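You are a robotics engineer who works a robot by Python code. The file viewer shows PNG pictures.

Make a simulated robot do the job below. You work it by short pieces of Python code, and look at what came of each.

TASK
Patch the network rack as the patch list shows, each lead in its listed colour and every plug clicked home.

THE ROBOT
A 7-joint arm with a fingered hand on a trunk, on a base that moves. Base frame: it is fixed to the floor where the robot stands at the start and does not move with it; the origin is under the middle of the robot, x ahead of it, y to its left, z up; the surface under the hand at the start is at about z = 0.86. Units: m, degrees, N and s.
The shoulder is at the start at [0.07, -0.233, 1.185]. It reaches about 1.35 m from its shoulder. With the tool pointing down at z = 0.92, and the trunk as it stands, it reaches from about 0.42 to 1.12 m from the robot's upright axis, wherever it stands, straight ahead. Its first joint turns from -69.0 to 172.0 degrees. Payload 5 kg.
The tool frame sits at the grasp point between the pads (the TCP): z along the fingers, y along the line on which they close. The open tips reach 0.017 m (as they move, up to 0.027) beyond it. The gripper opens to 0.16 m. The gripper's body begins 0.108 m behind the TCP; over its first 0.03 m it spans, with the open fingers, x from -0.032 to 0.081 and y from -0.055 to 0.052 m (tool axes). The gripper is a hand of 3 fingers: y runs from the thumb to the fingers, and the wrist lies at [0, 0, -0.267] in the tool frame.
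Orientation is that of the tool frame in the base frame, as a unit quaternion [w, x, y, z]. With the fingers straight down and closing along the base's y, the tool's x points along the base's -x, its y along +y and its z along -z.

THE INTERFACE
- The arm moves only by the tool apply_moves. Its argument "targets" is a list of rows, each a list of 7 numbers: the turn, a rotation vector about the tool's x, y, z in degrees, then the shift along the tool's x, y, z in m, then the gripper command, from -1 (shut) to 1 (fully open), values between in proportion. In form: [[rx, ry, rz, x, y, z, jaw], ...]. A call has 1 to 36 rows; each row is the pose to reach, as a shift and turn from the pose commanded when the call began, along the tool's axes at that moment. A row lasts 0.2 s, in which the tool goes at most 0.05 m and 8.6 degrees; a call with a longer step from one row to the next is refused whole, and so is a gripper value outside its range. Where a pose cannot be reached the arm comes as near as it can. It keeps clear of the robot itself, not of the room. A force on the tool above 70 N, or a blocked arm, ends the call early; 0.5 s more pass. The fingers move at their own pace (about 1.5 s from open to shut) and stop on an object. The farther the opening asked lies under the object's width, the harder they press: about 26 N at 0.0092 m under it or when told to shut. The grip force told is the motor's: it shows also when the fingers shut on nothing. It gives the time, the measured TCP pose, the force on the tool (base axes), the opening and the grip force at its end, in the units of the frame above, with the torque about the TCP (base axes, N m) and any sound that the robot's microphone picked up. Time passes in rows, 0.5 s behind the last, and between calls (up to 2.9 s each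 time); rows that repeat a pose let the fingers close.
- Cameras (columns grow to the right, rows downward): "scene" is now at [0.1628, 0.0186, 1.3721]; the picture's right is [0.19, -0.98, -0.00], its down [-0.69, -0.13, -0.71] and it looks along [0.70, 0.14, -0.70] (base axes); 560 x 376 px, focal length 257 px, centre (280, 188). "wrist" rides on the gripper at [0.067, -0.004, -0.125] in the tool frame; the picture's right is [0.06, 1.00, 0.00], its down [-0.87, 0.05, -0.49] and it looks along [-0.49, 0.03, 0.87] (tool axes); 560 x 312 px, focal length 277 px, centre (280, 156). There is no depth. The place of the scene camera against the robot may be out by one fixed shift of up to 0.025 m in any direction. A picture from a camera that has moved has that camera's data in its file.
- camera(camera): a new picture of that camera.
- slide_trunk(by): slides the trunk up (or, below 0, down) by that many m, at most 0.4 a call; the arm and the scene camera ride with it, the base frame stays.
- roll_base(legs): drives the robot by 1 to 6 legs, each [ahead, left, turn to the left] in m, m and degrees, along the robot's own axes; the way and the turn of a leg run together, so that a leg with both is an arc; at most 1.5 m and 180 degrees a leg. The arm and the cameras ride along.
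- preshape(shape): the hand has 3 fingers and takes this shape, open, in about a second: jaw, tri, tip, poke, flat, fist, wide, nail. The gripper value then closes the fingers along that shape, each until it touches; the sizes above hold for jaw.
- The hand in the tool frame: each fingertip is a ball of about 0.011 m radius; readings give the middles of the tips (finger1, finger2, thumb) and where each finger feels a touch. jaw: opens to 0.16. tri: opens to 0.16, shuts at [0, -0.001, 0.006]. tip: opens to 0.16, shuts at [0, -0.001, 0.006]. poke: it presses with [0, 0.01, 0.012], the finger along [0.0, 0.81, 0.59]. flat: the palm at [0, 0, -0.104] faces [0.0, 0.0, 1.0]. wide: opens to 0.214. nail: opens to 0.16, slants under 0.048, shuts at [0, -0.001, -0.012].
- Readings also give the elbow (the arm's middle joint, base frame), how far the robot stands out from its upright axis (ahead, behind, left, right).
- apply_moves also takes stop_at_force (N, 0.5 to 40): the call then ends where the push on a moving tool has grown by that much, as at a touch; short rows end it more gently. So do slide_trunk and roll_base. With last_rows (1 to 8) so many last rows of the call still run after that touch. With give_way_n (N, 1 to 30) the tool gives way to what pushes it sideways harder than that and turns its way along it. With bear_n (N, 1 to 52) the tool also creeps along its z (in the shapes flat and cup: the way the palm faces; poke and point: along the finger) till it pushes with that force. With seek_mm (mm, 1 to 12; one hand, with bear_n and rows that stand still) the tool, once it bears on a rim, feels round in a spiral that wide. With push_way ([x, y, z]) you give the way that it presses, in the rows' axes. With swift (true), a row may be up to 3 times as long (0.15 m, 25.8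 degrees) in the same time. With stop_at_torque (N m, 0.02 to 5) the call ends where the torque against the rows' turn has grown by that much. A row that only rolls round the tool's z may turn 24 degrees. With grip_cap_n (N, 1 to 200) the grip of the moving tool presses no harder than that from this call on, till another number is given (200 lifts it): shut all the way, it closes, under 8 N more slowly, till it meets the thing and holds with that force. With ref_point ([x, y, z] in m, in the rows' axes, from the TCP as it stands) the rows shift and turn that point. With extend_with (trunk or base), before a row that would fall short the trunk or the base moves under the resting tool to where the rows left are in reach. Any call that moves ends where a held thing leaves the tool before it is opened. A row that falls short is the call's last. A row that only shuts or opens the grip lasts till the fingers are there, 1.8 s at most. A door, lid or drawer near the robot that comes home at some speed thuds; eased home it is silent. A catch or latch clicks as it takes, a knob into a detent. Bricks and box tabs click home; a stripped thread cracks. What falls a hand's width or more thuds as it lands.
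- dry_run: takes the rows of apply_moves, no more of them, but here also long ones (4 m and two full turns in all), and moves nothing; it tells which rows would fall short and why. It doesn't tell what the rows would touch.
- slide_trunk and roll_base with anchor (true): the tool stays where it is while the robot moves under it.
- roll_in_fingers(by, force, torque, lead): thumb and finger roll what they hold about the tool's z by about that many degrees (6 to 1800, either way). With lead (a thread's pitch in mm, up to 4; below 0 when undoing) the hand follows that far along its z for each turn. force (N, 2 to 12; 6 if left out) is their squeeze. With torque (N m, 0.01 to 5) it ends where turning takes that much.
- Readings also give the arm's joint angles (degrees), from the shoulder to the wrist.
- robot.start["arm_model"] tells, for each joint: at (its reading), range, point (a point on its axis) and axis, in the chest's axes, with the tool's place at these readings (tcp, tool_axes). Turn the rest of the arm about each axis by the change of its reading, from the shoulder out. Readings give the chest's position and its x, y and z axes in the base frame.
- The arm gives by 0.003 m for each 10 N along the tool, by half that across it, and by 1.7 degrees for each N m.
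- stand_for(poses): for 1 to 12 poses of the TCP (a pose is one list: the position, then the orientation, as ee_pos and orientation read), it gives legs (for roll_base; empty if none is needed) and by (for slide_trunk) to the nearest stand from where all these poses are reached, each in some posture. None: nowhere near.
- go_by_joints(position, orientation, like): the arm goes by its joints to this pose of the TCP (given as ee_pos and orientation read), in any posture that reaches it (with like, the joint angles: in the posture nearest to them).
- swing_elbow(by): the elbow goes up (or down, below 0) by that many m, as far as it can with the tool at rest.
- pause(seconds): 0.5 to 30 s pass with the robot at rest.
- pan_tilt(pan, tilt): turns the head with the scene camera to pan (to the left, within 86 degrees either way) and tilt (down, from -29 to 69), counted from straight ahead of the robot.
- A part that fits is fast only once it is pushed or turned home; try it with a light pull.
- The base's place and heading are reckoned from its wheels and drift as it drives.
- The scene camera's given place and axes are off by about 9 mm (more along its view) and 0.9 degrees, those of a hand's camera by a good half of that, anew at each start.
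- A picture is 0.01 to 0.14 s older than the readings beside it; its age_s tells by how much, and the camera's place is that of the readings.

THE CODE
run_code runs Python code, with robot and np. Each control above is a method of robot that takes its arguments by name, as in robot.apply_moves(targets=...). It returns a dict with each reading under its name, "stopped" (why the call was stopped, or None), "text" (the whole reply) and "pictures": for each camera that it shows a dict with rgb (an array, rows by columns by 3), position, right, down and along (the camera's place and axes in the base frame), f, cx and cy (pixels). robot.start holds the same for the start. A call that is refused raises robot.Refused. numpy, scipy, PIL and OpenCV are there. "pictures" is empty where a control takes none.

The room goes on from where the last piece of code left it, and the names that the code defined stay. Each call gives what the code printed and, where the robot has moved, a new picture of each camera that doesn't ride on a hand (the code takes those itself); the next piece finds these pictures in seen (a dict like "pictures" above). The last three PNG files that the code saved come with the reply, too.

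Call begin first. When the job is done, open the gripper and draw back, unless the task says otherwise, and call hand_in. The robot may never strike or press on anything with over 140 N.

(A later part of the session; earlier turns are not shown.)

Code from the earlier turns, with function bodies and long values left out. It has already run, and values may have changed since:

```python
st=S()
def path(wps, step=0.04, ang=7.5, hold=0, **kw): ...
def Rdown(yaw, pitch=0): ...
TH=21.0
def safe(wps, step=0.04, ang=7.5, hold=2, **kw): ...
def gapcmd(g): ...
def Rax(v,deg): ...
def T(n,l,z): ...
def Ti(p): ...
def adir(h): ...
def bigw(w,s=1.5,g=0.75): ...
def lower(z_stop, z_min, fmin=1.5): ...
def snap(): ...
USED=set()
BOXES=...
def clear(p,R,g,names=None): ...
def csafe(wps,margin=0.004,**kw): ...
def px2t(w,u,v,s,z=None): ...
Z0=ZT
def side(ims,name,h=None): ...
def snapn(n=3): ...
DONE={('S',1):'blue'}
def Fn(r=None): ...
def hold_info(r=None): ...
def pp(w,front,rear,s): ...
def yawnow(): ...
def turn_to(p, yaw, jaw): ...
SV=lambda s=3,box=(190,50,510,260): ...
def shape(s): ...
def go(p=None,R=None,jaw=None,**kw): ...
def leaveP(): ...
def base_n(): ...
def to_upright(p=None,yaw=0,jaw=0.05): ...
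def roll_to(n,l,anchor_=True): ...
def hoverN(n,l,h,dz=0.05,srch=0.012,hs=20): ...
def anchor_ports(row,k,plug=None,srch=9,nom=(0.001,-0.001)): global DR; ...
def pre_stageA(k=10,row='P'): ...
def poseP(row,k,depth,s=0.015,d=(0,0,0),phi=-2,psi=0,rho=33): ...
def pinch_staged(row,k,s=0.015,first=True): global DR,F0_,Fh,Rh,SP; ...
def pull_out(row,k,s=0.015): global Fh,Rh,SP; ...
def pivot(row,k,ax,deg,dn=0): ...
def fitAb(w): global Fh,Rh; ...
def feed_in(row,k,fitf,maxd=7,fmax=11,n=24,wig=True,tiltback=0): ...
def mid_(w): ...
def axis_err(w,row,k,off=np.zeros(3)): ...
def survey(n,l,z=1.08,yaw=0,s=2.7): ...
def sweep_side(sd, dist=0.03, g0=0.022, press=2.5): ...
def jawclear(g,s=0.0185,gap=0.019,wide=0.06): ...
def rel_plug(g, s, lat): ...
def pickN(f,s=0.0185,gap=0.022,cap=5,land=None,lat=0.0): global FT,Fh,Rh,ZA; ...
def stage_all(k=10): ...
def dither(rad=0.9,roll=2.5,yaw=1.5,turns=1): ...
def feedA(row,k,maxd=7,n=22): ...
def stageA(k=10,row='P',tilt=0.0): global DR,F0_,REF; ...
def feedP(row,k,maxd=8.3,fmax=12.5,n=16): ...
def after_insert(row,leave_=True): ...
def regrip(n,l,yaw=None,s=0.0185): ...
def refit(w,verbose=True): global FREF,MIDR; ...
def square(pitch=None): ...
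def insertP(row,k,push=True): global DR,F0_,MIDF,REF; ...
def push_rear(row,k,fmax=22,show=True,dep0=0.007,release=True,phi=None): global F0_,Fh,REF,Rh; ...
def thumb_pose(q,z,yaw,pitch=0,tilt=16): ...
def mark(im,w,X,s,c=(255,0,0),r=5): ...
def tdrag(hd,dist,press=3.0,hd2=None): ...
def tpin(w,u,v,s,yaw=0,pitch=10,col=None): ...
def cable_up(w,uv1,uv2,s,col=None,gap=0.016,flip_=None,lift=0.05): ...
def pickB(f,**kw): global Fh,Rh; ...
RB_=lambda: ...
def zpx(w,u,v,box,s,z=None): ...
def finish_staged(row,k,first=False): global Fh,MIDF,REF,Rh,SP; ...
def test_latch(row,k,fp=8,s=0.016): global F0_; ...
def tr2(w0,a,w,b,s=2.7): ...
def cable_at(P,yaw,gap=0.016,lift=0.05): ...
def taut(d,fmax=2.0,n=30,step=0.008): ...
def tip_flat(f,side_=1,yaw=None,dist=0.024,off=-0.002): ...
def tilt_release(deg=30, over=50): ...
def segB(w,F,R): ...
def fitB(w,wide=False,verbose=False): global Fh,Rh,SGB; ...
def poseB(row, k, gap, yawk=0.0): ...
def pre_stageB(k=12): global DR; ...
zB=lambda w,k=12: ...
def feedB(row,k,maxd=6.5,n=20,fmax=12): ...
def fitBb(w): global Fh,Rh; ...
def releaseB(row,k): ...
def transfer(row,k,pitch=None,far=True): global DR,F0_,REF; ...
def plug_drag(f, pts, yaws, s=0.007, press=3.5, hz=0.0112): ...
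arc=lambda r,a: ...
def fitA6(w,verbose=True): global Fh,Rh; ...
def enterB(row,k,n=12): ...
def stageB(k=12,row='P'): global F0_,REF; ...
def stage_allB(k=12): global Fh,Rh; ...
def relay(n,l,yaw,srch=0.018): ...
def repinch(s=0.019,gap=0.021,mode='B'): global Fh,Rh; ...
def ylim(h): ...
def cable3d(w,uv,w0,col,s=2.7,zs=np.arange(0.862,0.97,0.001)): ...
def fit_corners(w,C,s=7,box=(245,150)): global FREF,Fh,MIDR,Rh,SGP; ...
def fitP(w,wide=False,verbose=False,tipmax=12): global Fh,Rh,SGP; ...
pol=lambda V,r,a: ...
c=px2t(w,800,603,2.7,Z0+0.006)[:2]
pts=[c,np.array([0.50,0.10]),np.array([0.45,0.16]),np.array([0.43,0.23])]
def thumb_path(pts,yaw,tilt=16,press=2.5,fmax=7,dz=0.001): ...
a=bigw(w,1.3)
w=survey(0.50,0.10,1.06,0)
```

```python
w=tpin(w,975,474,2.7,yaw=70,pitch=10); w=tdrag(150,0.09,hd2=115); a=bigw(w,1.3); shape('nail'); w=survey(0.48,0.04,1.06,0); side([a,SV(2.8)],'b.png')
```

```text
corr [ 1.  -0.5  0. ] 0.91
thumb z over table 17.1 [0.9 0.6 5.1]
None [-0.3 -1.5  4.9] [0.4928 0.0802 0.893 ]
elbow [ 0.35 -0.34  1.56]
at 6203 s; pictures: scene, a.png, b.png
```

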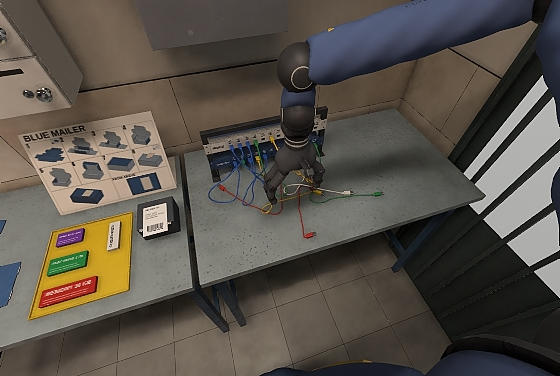

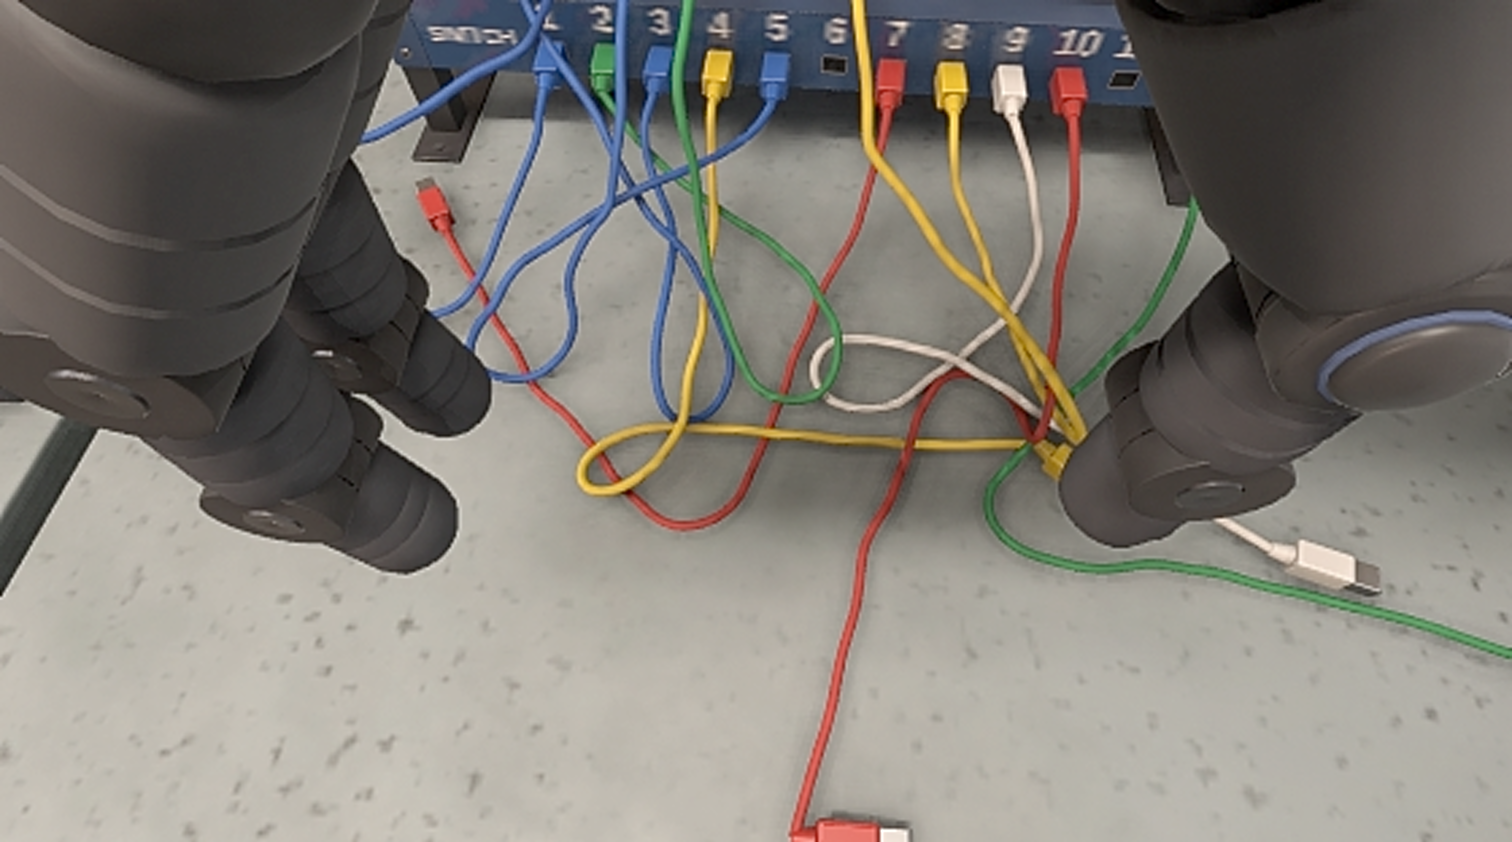

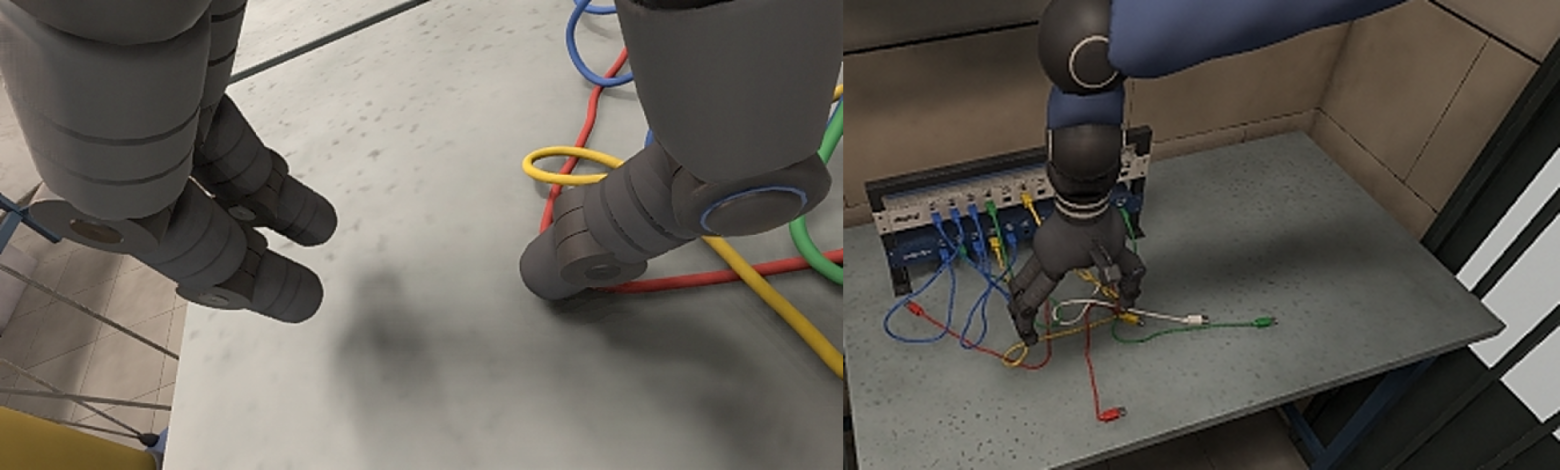

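```python
c=px2t(w,690,490,2.7,Z0+0.003)[:2]; print(c)
pts=[c,np.array([0.49,0.11]),np.array([0.45,0.17]),np.array([0.43,0.24])]
w=thumb_path(pts,60,fmax=7,dz=0.0015); a=bigw(w,1.3); shape('nail'); w=survey(0.48,0.12,1.06,0); side([a,SV(2.8)],'b.png')
```

```text
[0.5567 0.0773]
thumb down, 1.0 mm over the table [-0.9  0.4  4.8]
STOPPED: stopped in row 8: the force on the tool changed by as much as was asked; the commanded pose now lies on the row's line, as far along as the tool got
end [ 2.9 -1.2  0.3]
elbow [ 0.41 -0.27  1.57]
at 6223 s; pictures: scene, a.png, b.png
```

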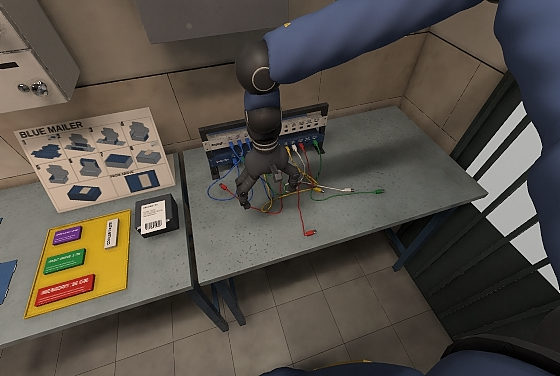

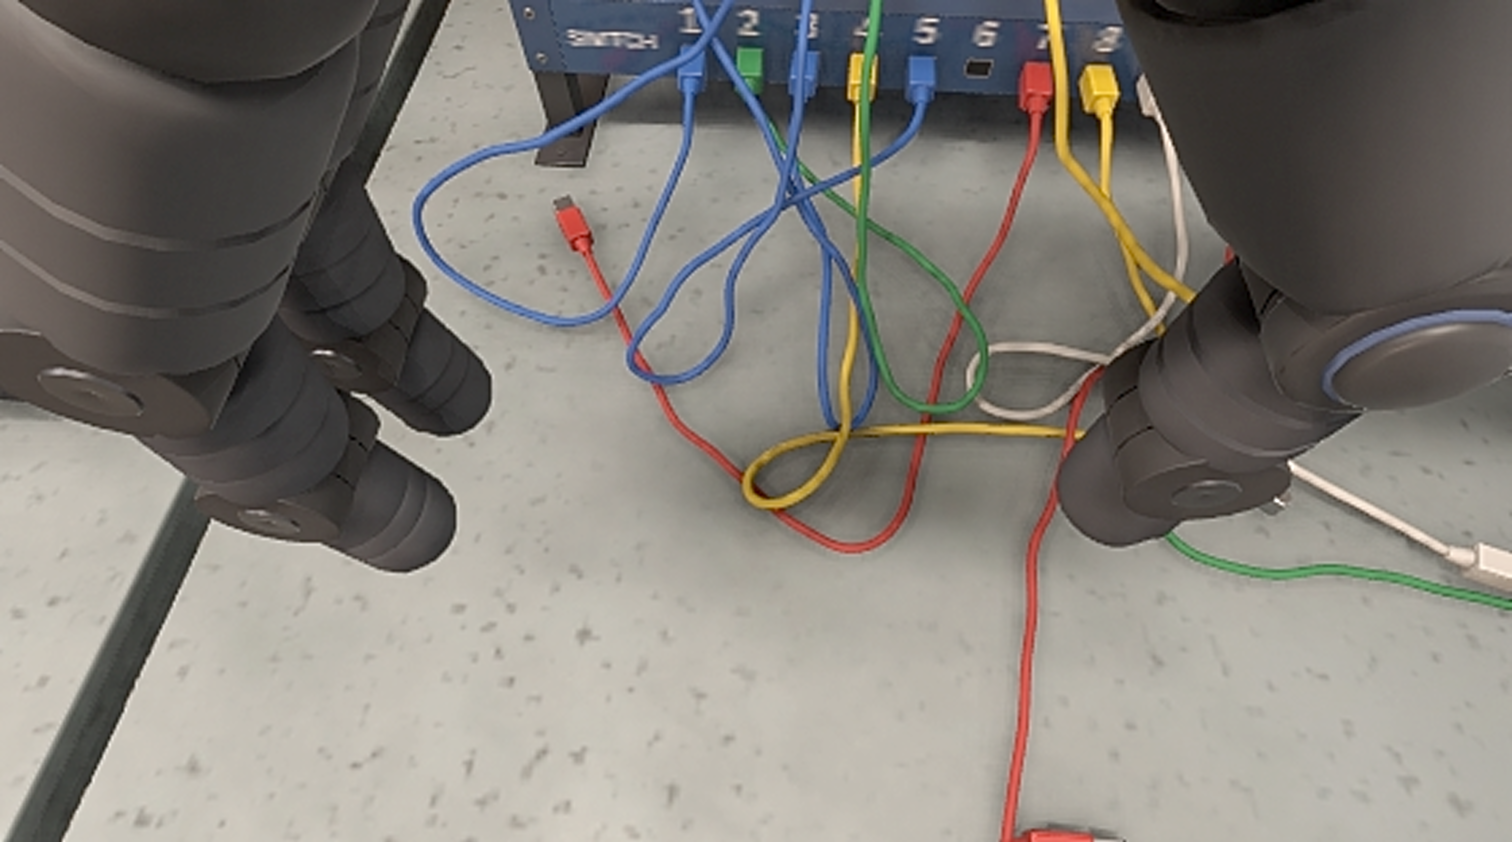

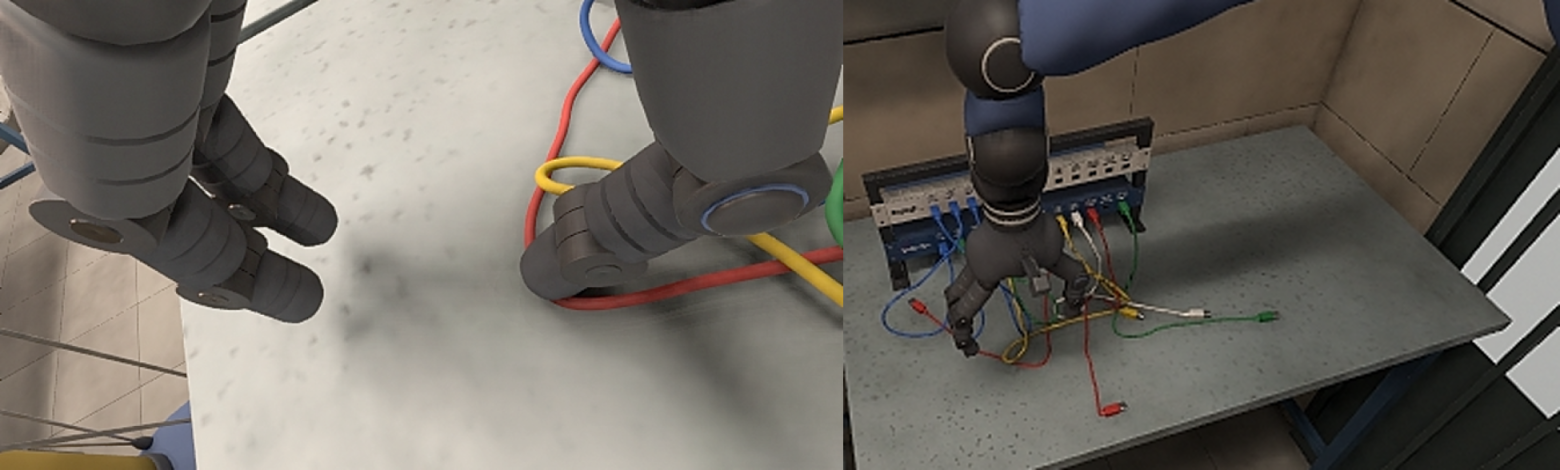

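```python
w=survey(0.565,-0.035,0.97,0)
```

```text
elbow [ 0.35 -0.35  1.52]
at 6225 s; pictures: scene, a.png
```

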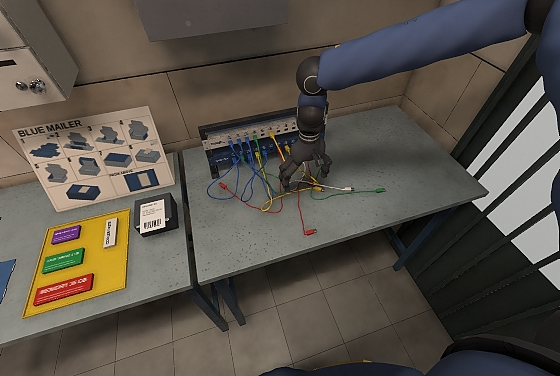

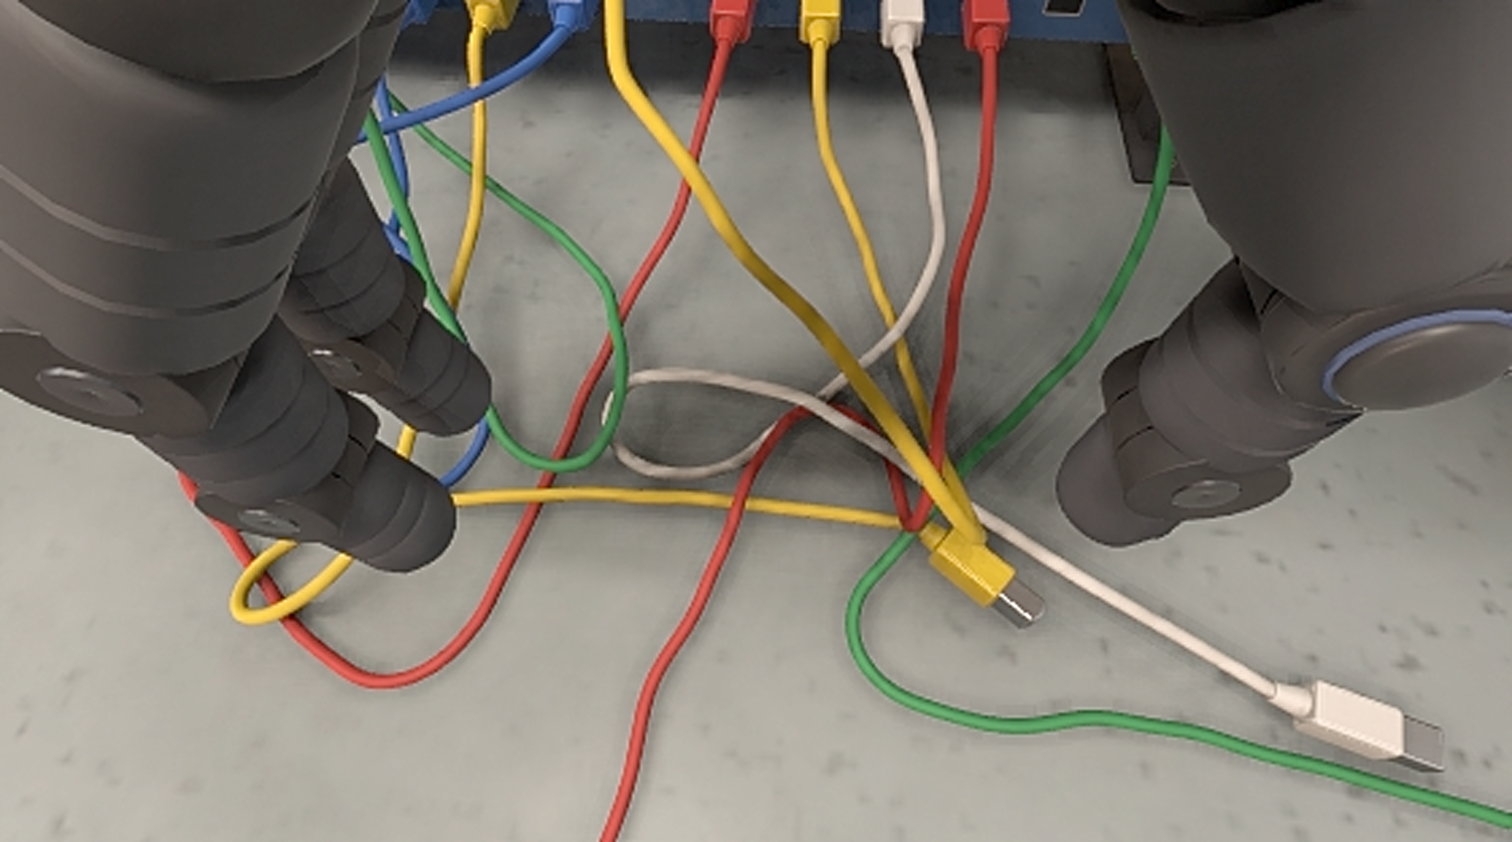

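```python
pts=[px2t(w,u,v,2.7,Z0+0.003)[:2] for u,v in((820,468),(790,620),(765,760))]; pts.append(pts[-1]+[-0.04,0.0]); print(pts)
w=thumb_path(pts,90,fmax=6,dz=0.001); a=bigw(w,1.3); shape('nail'); w=survey(0.50,-0.02,1.02,0); side([a,SV(2.8)],'b.png')
```

```text
[array([ 0.6105, -0.0516]), array([ 0.5569, -0.043 ]), array([ 0.5162, -0.0373]), array([ 0.4762, -0.0373])]
thumb down, 1.0 mm over the table [0.9 0.2 3.8]
STOPPED: stopped in row 20: the force on the tool changed by as much as was asked; the commanded pose now lies on the row's line, as far along as the tool got
end [ 2.4 -0.5  0.7]
elbow [ 0.31 -0.38  1.51]
at 6250 s; pictures: scene, a.png, b.png
```

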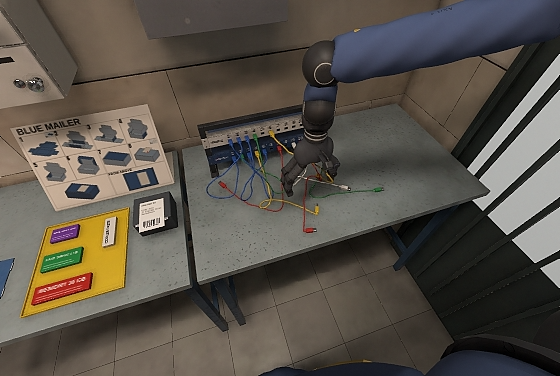

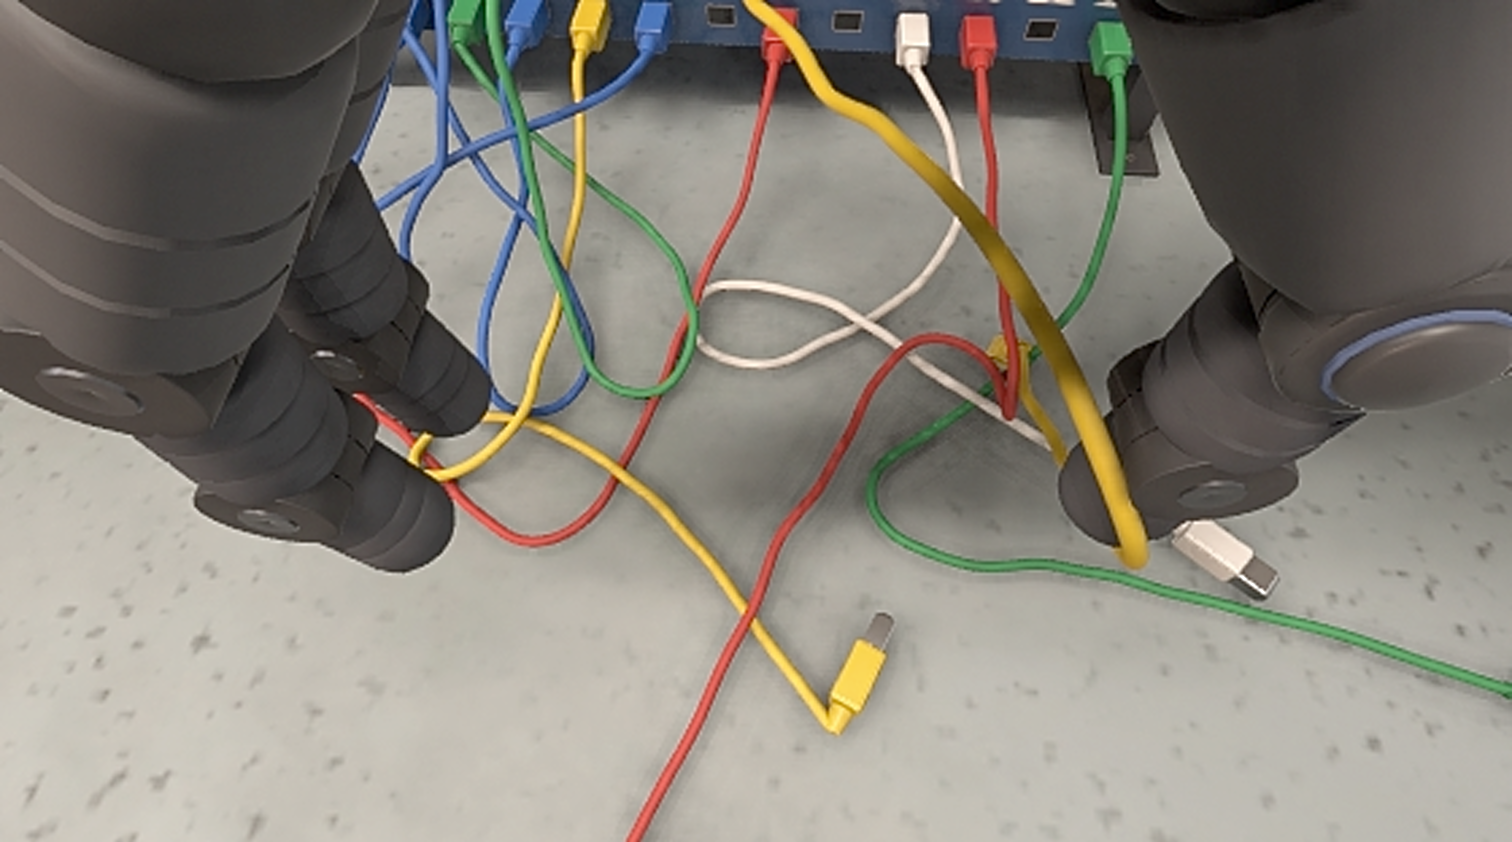

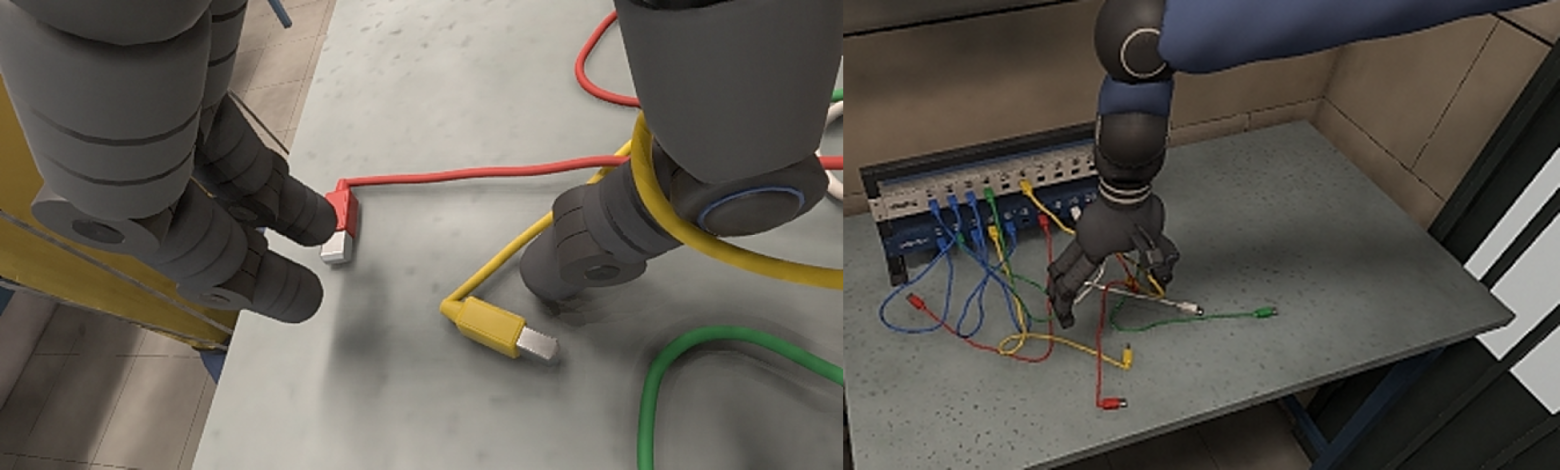

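```python
print(Fn().round(1),Ti(st.p),st.r.get('text','')[-400:]); hold_info(); DONE.pop(('S',8),None); USED.discard(('S',8))
shape('jaw'); go(jaw=1.0,hold=3); w=snapn(2); print(Fn().round(1)); side([bigw(w,1.7),SV(3.0)],'a.png')
```

```text
[0.7 0.4 0.1] [ 0.5  -0.02  1.02] ]
elbow: [0.3975, -0.301, 1.5112]
joints allow a turn about the tool's z of: [100.0, -240.0]
trunk travel left (down, up): [-0.864, 0.076]
robot x, y, heading: [-0.2405, 0.1513, 18.8]
stands out: [0.705, 0.28, 0.28, 0.735]
chest position: [-0.2349, 0.149, 1.4718]
chest axes: [[0.9458, 0.3247, -0.0043], [-0.3246, 0.9458, 0.0045], [0.0055, -0.0028, 1.0]]
head pan, tilt: [-18.1, 50.1]
stops so far: 3
gap 0.1206 F 0.1 [ 70.6  71.3 -72.1] []
[-0.   0.2  0.4]
at 6252 s; pictures: scene, a.png
```

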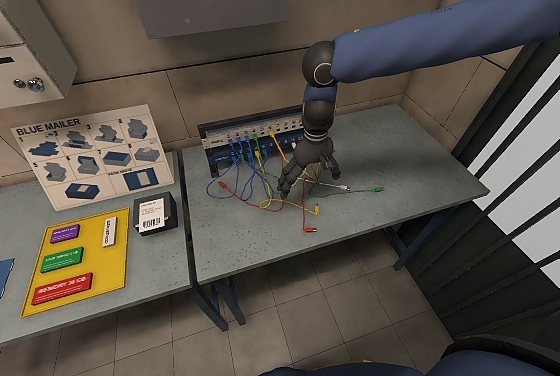

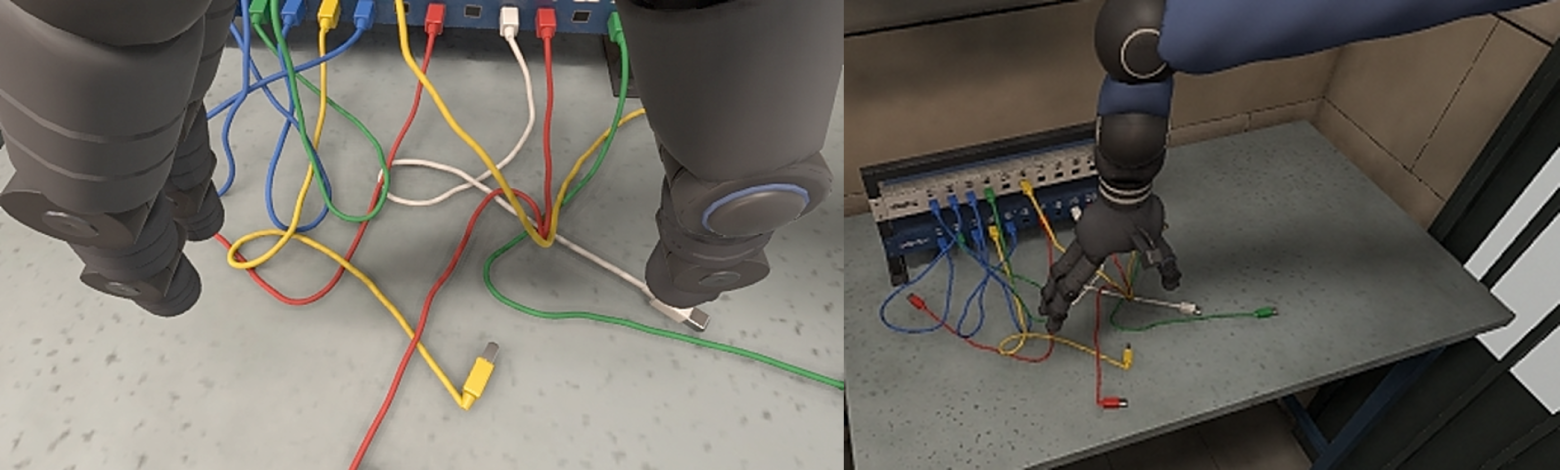

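```python
go(st.p+[0,0,0.05],hold=1,stop_at_force=3); w=survey(0.62,-0.13,1.12,0)
```

```text
elbow [ 0.29 -0.38  1.6 ]
at 6257 s; pictures: scene, a.png
```

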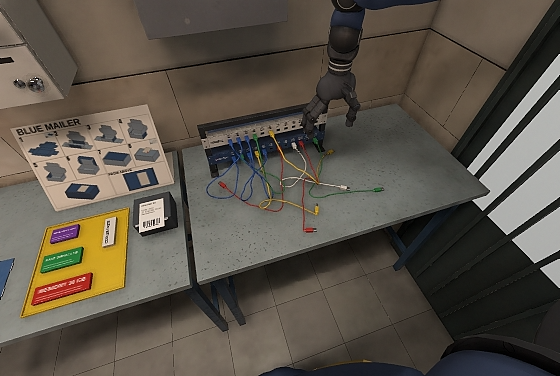

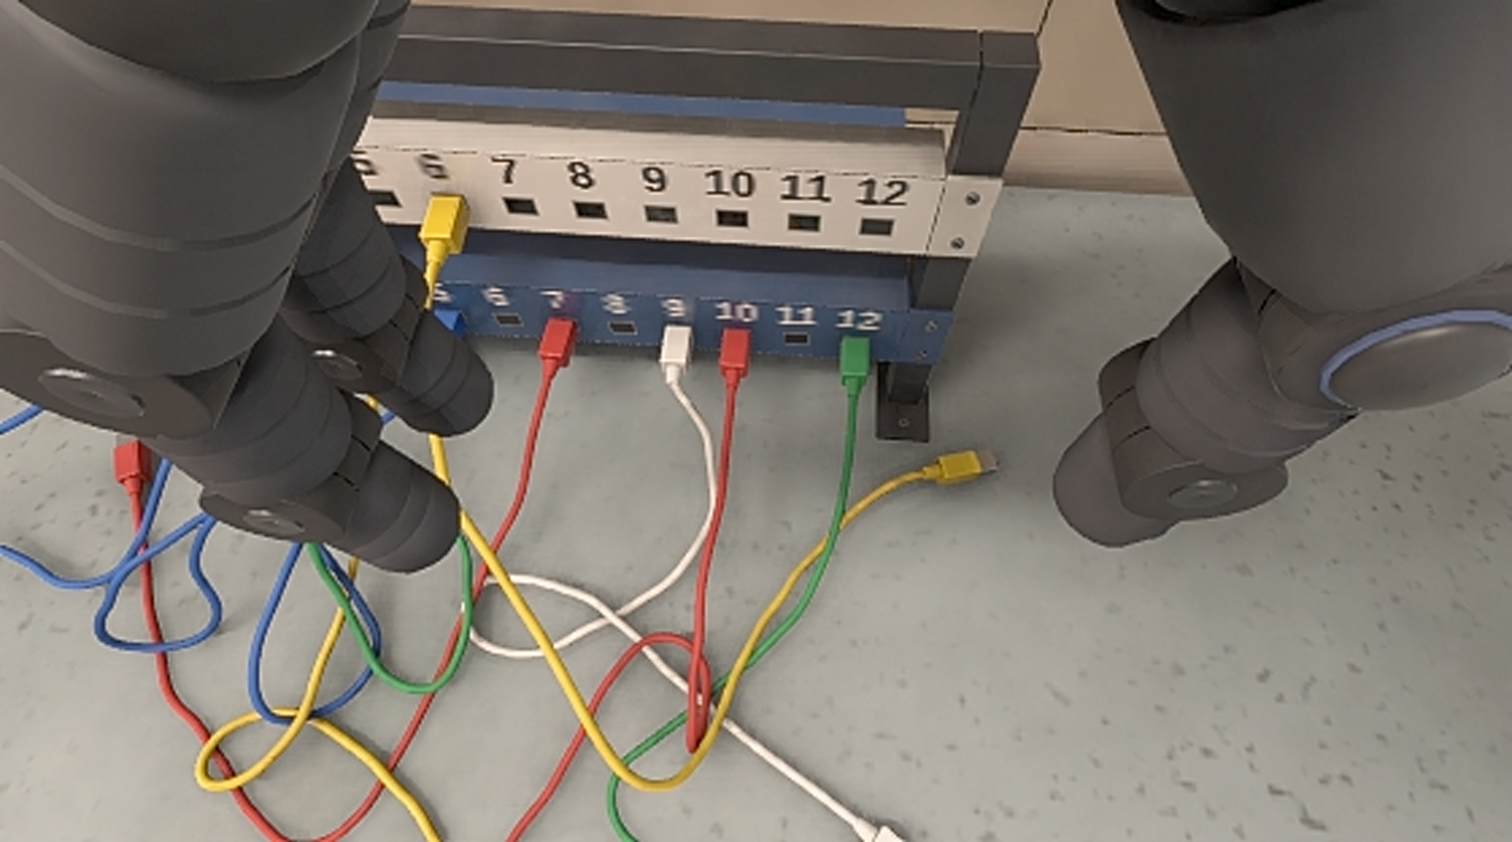

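```python
def survey(n,l,z=1.08,yaw=0,s=2.7):
    wp=turn_to(T(n,l,z),yaw,gapcmd(0.12)); csafe(wp,hold=3,stop_at_force=4); w=snapn(2); side([bigw(w,s)],'a.png'); print('elbow',Ti(st.r['elbow']).round(2)); return w
print(px2t(w,897,480,2.7,Z0+0.003), pp(w,(978,462),(943,468),2.7))
```

```text
[ 0.7328 -0.1998  0.863 ] (np.float64(0.7455), np.float64(-0.2458), np.float64(-76.2))
at 6257 s; pictures: none, as the robot has not moved
```

```python
print({k:np.round(v,3).tolist() for k,v in BOXES.items()})
Pc=px2t(w,900,479,2.7,Z0+0.003)
for yaw in (20,40,60,80):
    for pitch in (10,20,30):
        p,R=thumb_pose(Pc,Z0+0.016,yaw,pitch); nm=[k for k in BOXES if 'table' not in k]
        print(yaw,pitch,np.round(clear(p,R,0.07,nm)[0],3),clear(p,R,0.07,nm)[1],'f1',Ti(p+R.apply([0.015,0.046,0.006])).round(3),'f2',Ti(p+R.apply([-0.015,0.046,0.006])).round(3),'cam',Ti(p+R.apply([0.08,0,-0.125])).round(3))
```

```text
{'table': [[0.364, -0.76, 0.828], [1.0, 1.6, 0.86]], 'switch': [[0.782, -0.245, 0.909], [1.0, 0.25, 0.958]], 'panel': [[0.782, -0.245, 0.993], [0.822, 0.25, 1.042]], 'bar': [[0.784, -0.235, 1.068], [0.812, 0.24, 1.095]], 'postR': [[0.784, -0.235, 0.86], [0.812, -0.21, 1.09]], 'postL': [[0.784, 0.215, 0.86], [0.812, 0.24, 1.09]], 'wall': [[1.0, -1.0, 0.0], [2.0, 1.3, 3.0]], 'right': [[-1.0, -2.0, 0.0], [2.0, -0.75, 3.0]], 'cabinet': [[0.83, -0.12, 1.34], [1.1, 0.36, 2.2]], 'printer': [[0.55, 0.42, 0.86], [0.75, 0.57, 0.96]], 'mailer': [[0.77, 0.42, 0.86], [1.0, 0.9, 1.16]], 'mailbox': [[0.77, 0.57, 1.24], [1.1, 1.0, 2.0]], 'apron': [[0.38, -0.76, 0.76], [0.45, 1.6, 0.83]]}
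20 10 0.019 panel f1 [ 0.689 -0.122  0.898] f2 [ 0.717 -0.113  0.903] cam [ 0.634 -0.223  0.999]
20 20 0.037 switch f1 [ 0.689 -0.121  0.896] f2 [ 0.717 -0.114  0.906] cam [ 0.615 -0.225  0.98 ]
20 30 0.039 postR f1 [ 0.69  -0.12   0.894] f2 [ 0.716 -0.115  0.908] cam [ 0.599 -0.224  0.959]
40 10 0.013 switch f1 [ 0.664 -0.142  0.898] f2 [ 0.688 -0.124  0.903] cam [ 0.647 -0.256  0.999]
40 20 0.021 switch f1 [ 0.664 -0.141  0.896] f2 [ 0.688 -0.125  0.906] cam [ 0.63  -0.264  0.98 ]
40 30 0.029 switch f1 [ 0.665 -0.139  0.894] f2 [ 0.688 -0.126  0.908] cam [ 0.614 -0.269  0.959]
60 10 0.001 switch f1 [ 0.648 -0.169  0.898] f2 [ 0.664 -0.144  0.903] cam [ 0.671 -0.282  0.999]
60 20 0.006 switch f1 [ 0.648 -0.168  0.896] f2 [ 0.664 -0.145  0.906] cam [ 0.657 -0.296  0.98 ]
60 30 0.012 switch f1 [ 0.648 -0.166  0.894] f2 [ 0.664 -0.146  0.908] cam [ 0.645 -0.305  0.959]
80 10 -0.008 switch f1 [ 0.642 -0.2    0.898] f2 [ 0.649 -0.171  0.903] cam [ 0.702 -0.299  0.999]
80 20 -0.005 switch f1 [ 0.641 -0.199  0.896] f2 [ 0.649 -0.172  0.906] cam [ 0.694 -0.316  0.98 ]
80 30 -0.003 switch f1 [ 0.641 -0.198  0.894] f2 [ 0.65  -0.173  0.908] cam [ 0.685 -0.329  0.959]
at 6257 s; pictures: none, as the robot has not moved
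```

```python
w=tpin(w,900,479,2.7,yaw=30,pitch=22); print(Fn().round(1)); w=snapn(2); side([bigw(w,1.7),SV(3.0)],'a.png')
```

```text
corr [2.  1.5 0. ] 0.92
[-0.  -0.8  0. ]
at 6261 s; pictures: scene, a.png
```

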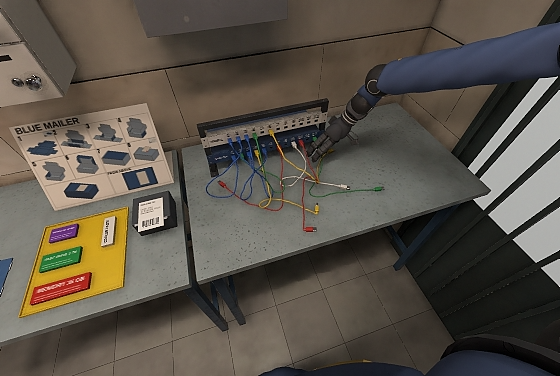

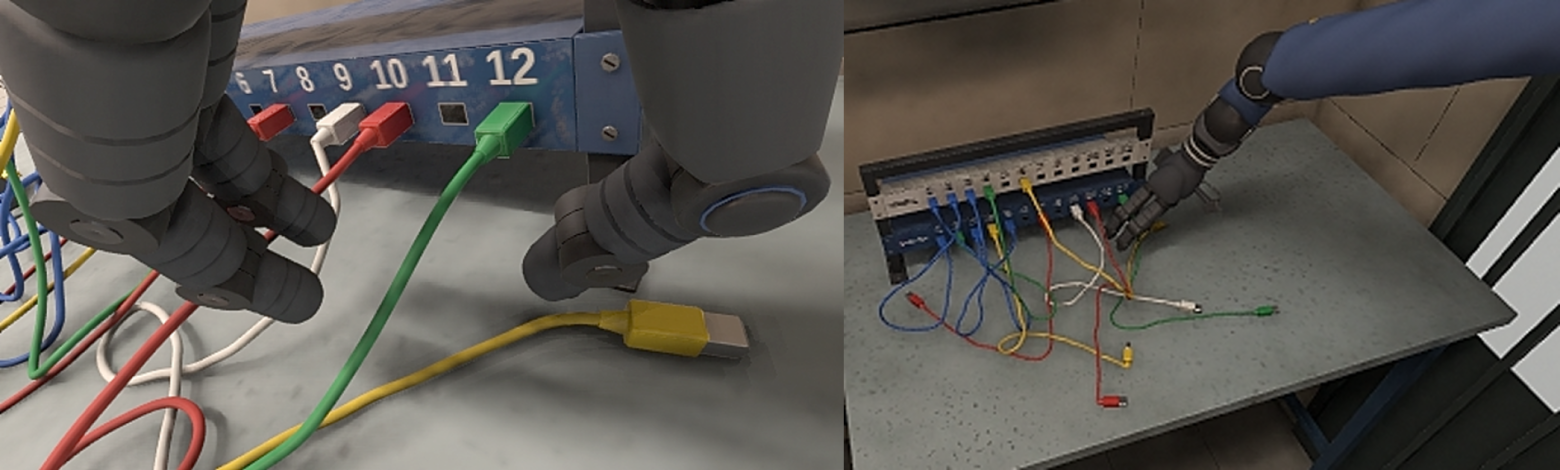

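```python
w=tdrag(172,0.095,hd2=215); a=bigw(w,1.4); print(Fn().round(1)); w=snapn(2); side([a,bigw(w,1.4)],'a.png')
```

```text
thumb z over table 15.6 [-0.3 -1.   4.1]
None [0.2 0.9 1.6] [ 0.6205 -0.1833  0.8925]
[-0.1  0.5  0.1]
at 6273 s; pictures: scene, a.png
```

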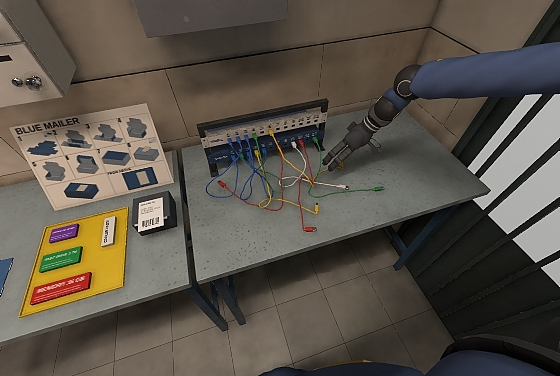

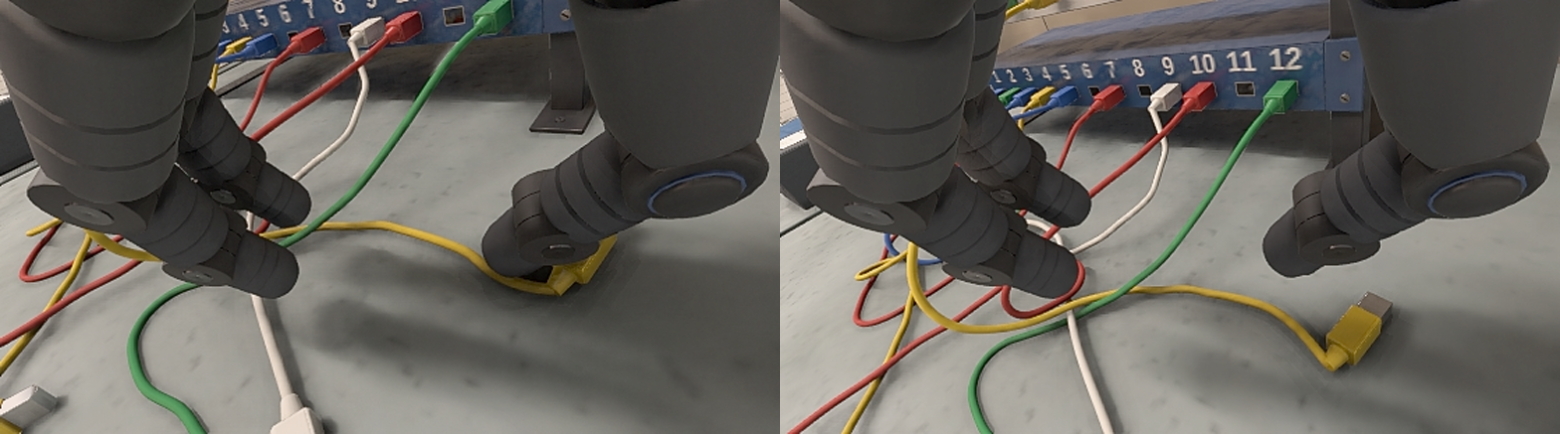

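```python
go(st.p+[0,0,0.05],Rdown(TH+30),hold=1,stop_at_force=4); w=survey(0.63,-0.25,1.0,0)
```

```text
elbow [ 0.27 -0.42  1.52]
at 6279 s; pictures: scene, a.png
```

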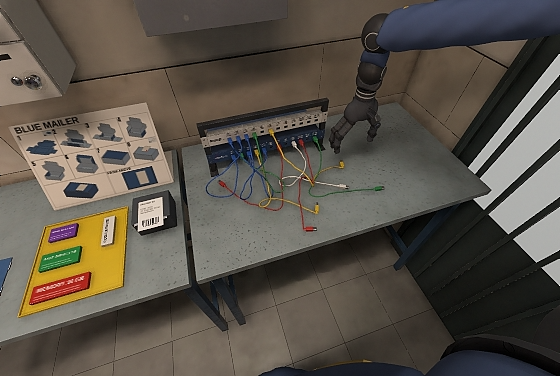

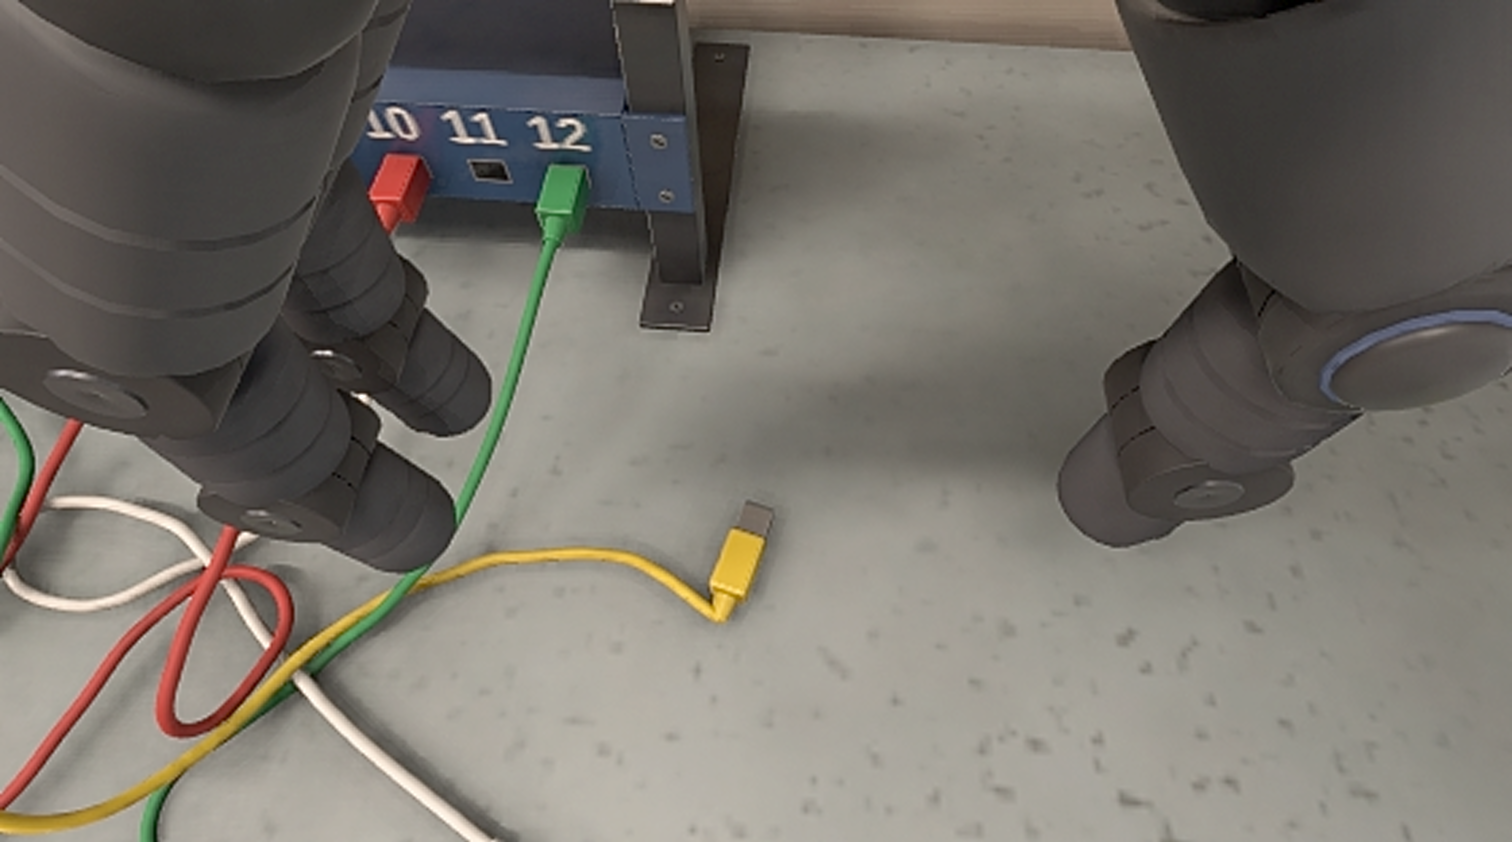

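```python
def thumb_path(pts,yaw,tilt=16,press=2.5,fmax=7,dz=0.001):
    go(st.p+[0,0,max(0,Z0+0.075-st.p[2])],hold=0); shape('jaw'); j=gapcmd(0.07); th=np.array([0,-0.047,0.005])
    wp=turn_to(st.p,yaw,j); R=Rax(adir(yaw),tilt)*wp[-1][1]; P=lambda q,z:T(q[0],q[1],z)-R.apply(th)
    assert R.apply([0,1,0])[2]>0
    c=min(clear(P(q,Z0+0.011),R,0.07,[k for k in BOXES if k not in('table','apron')]) for q in pts); print('clear',c); assert c[0]>0.006
    safe(wp[:-1]+[(P(pts[0],Z0+0.06),R,j)],stop_at_force=4); go(P(pts[0],Z0+0.032),step=0.01,hold=3,stop_at_force=4); w=snap(); d=P(pts[0],Z0+0.032)-w['tcp']; go(st.p+d); off=st.p-P(pts[0],Z0+0.032)
    zt=P(pts[0],Z0+0.011)[2]+off[2]; lower(zt+0.006,zt-0.004,press); h=st.p[2]-zt; print('thumb down, %.1f mm over the table'%(h*1000),Fn().round(1))
    go(st.p+[0,0,dz],hold=2); rows=[(P(q,Z0+0.011)+off+[0,0,min(h,0.003)+dz],R,j) for q in pts[1:]]; r=path(rows,step=0.006,hold=1,stop_at_force=fmax); print('end',Fn().round(1)); w=snap()
    if r['stopped']: side([bigw(w,1.7),SV(3.0)],'a.png'); raise RuntimeError('sweep stopped')
    go(st.p+[0,0,0.06],hold=1,stop_at_force=5); return w
V=px2t(w,720,614,2.7)[:2]; g=pp(w,(749,534),(729,588),2.7); print(V,g)
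pts=[pol(V,0.042,g[2]+38)]+[pol(V,0.038,a) for a in np.arange(g[2]+22,-84,-12)]
w=thumb_path(pts,130); shape('nail'); w=survey(0.61,-0.27,1.0,0)
```

```text
[ 0.635  -0.2351] (np.float64(0.6655), np.float64(-0.2434), np.float64(-15.6))
clear (0.05258593174210792, 'panel')
thumb down, 2.0 mm over the table [-0.7 -0.   2.6]
end [0.3 0.2 0.8]
elbow [ 0.24 -0.44  1.48]
at 6308 s; pictures: scene, a.png
```

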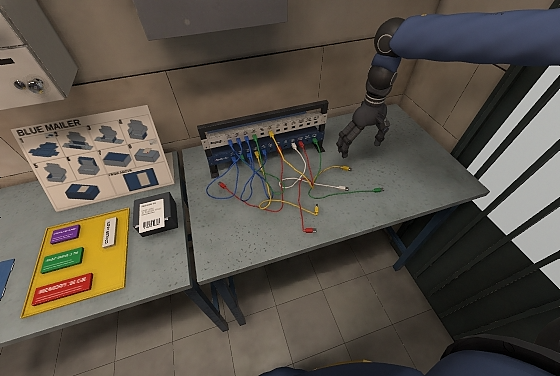

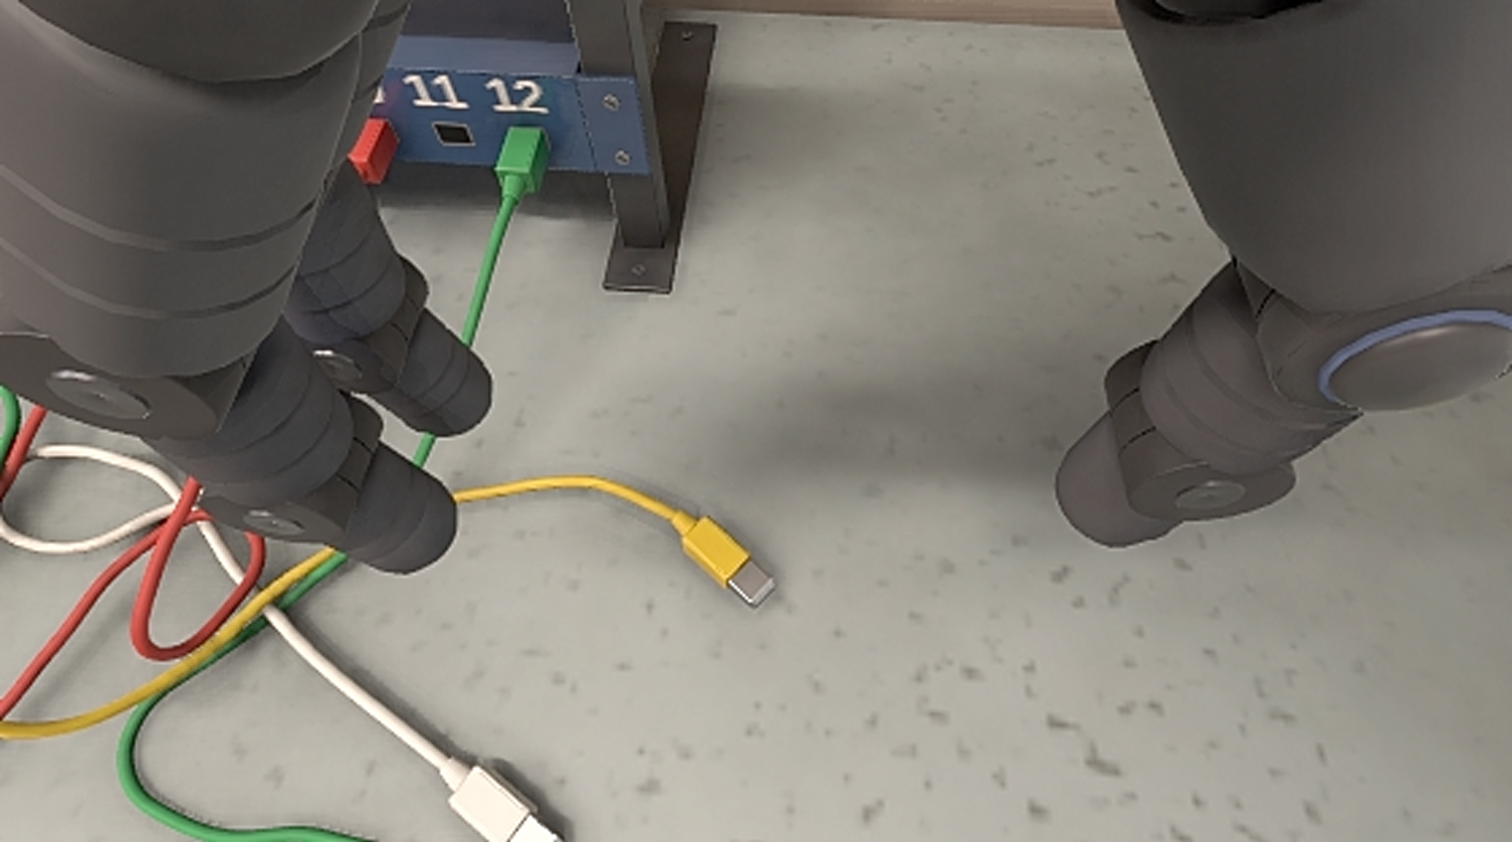

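```python
g=pp(w,(738,570),(697,530),2.7); print(g)
w,f=hoverN(*g); print(f,yawnow(),st.r['joint angles']); side([bigw(w,2.0)],'a.png')
```

```text
(np.float64(0.63), np.float64(-0.2592), np.float64(-131.5))
flat (0.6299, -0.2608, -130.1, 971.8, 0) side (0.631, -0.2603, -128.5, 861.9, 90)
(0.6299, -0.2608, -130.1, 971.8, 0) -131.5 [78.1, 56.2, -96.1, 85.6, -73.7, -5.4, 158.6]
at 6315 s; pictures: scene, a.png
```

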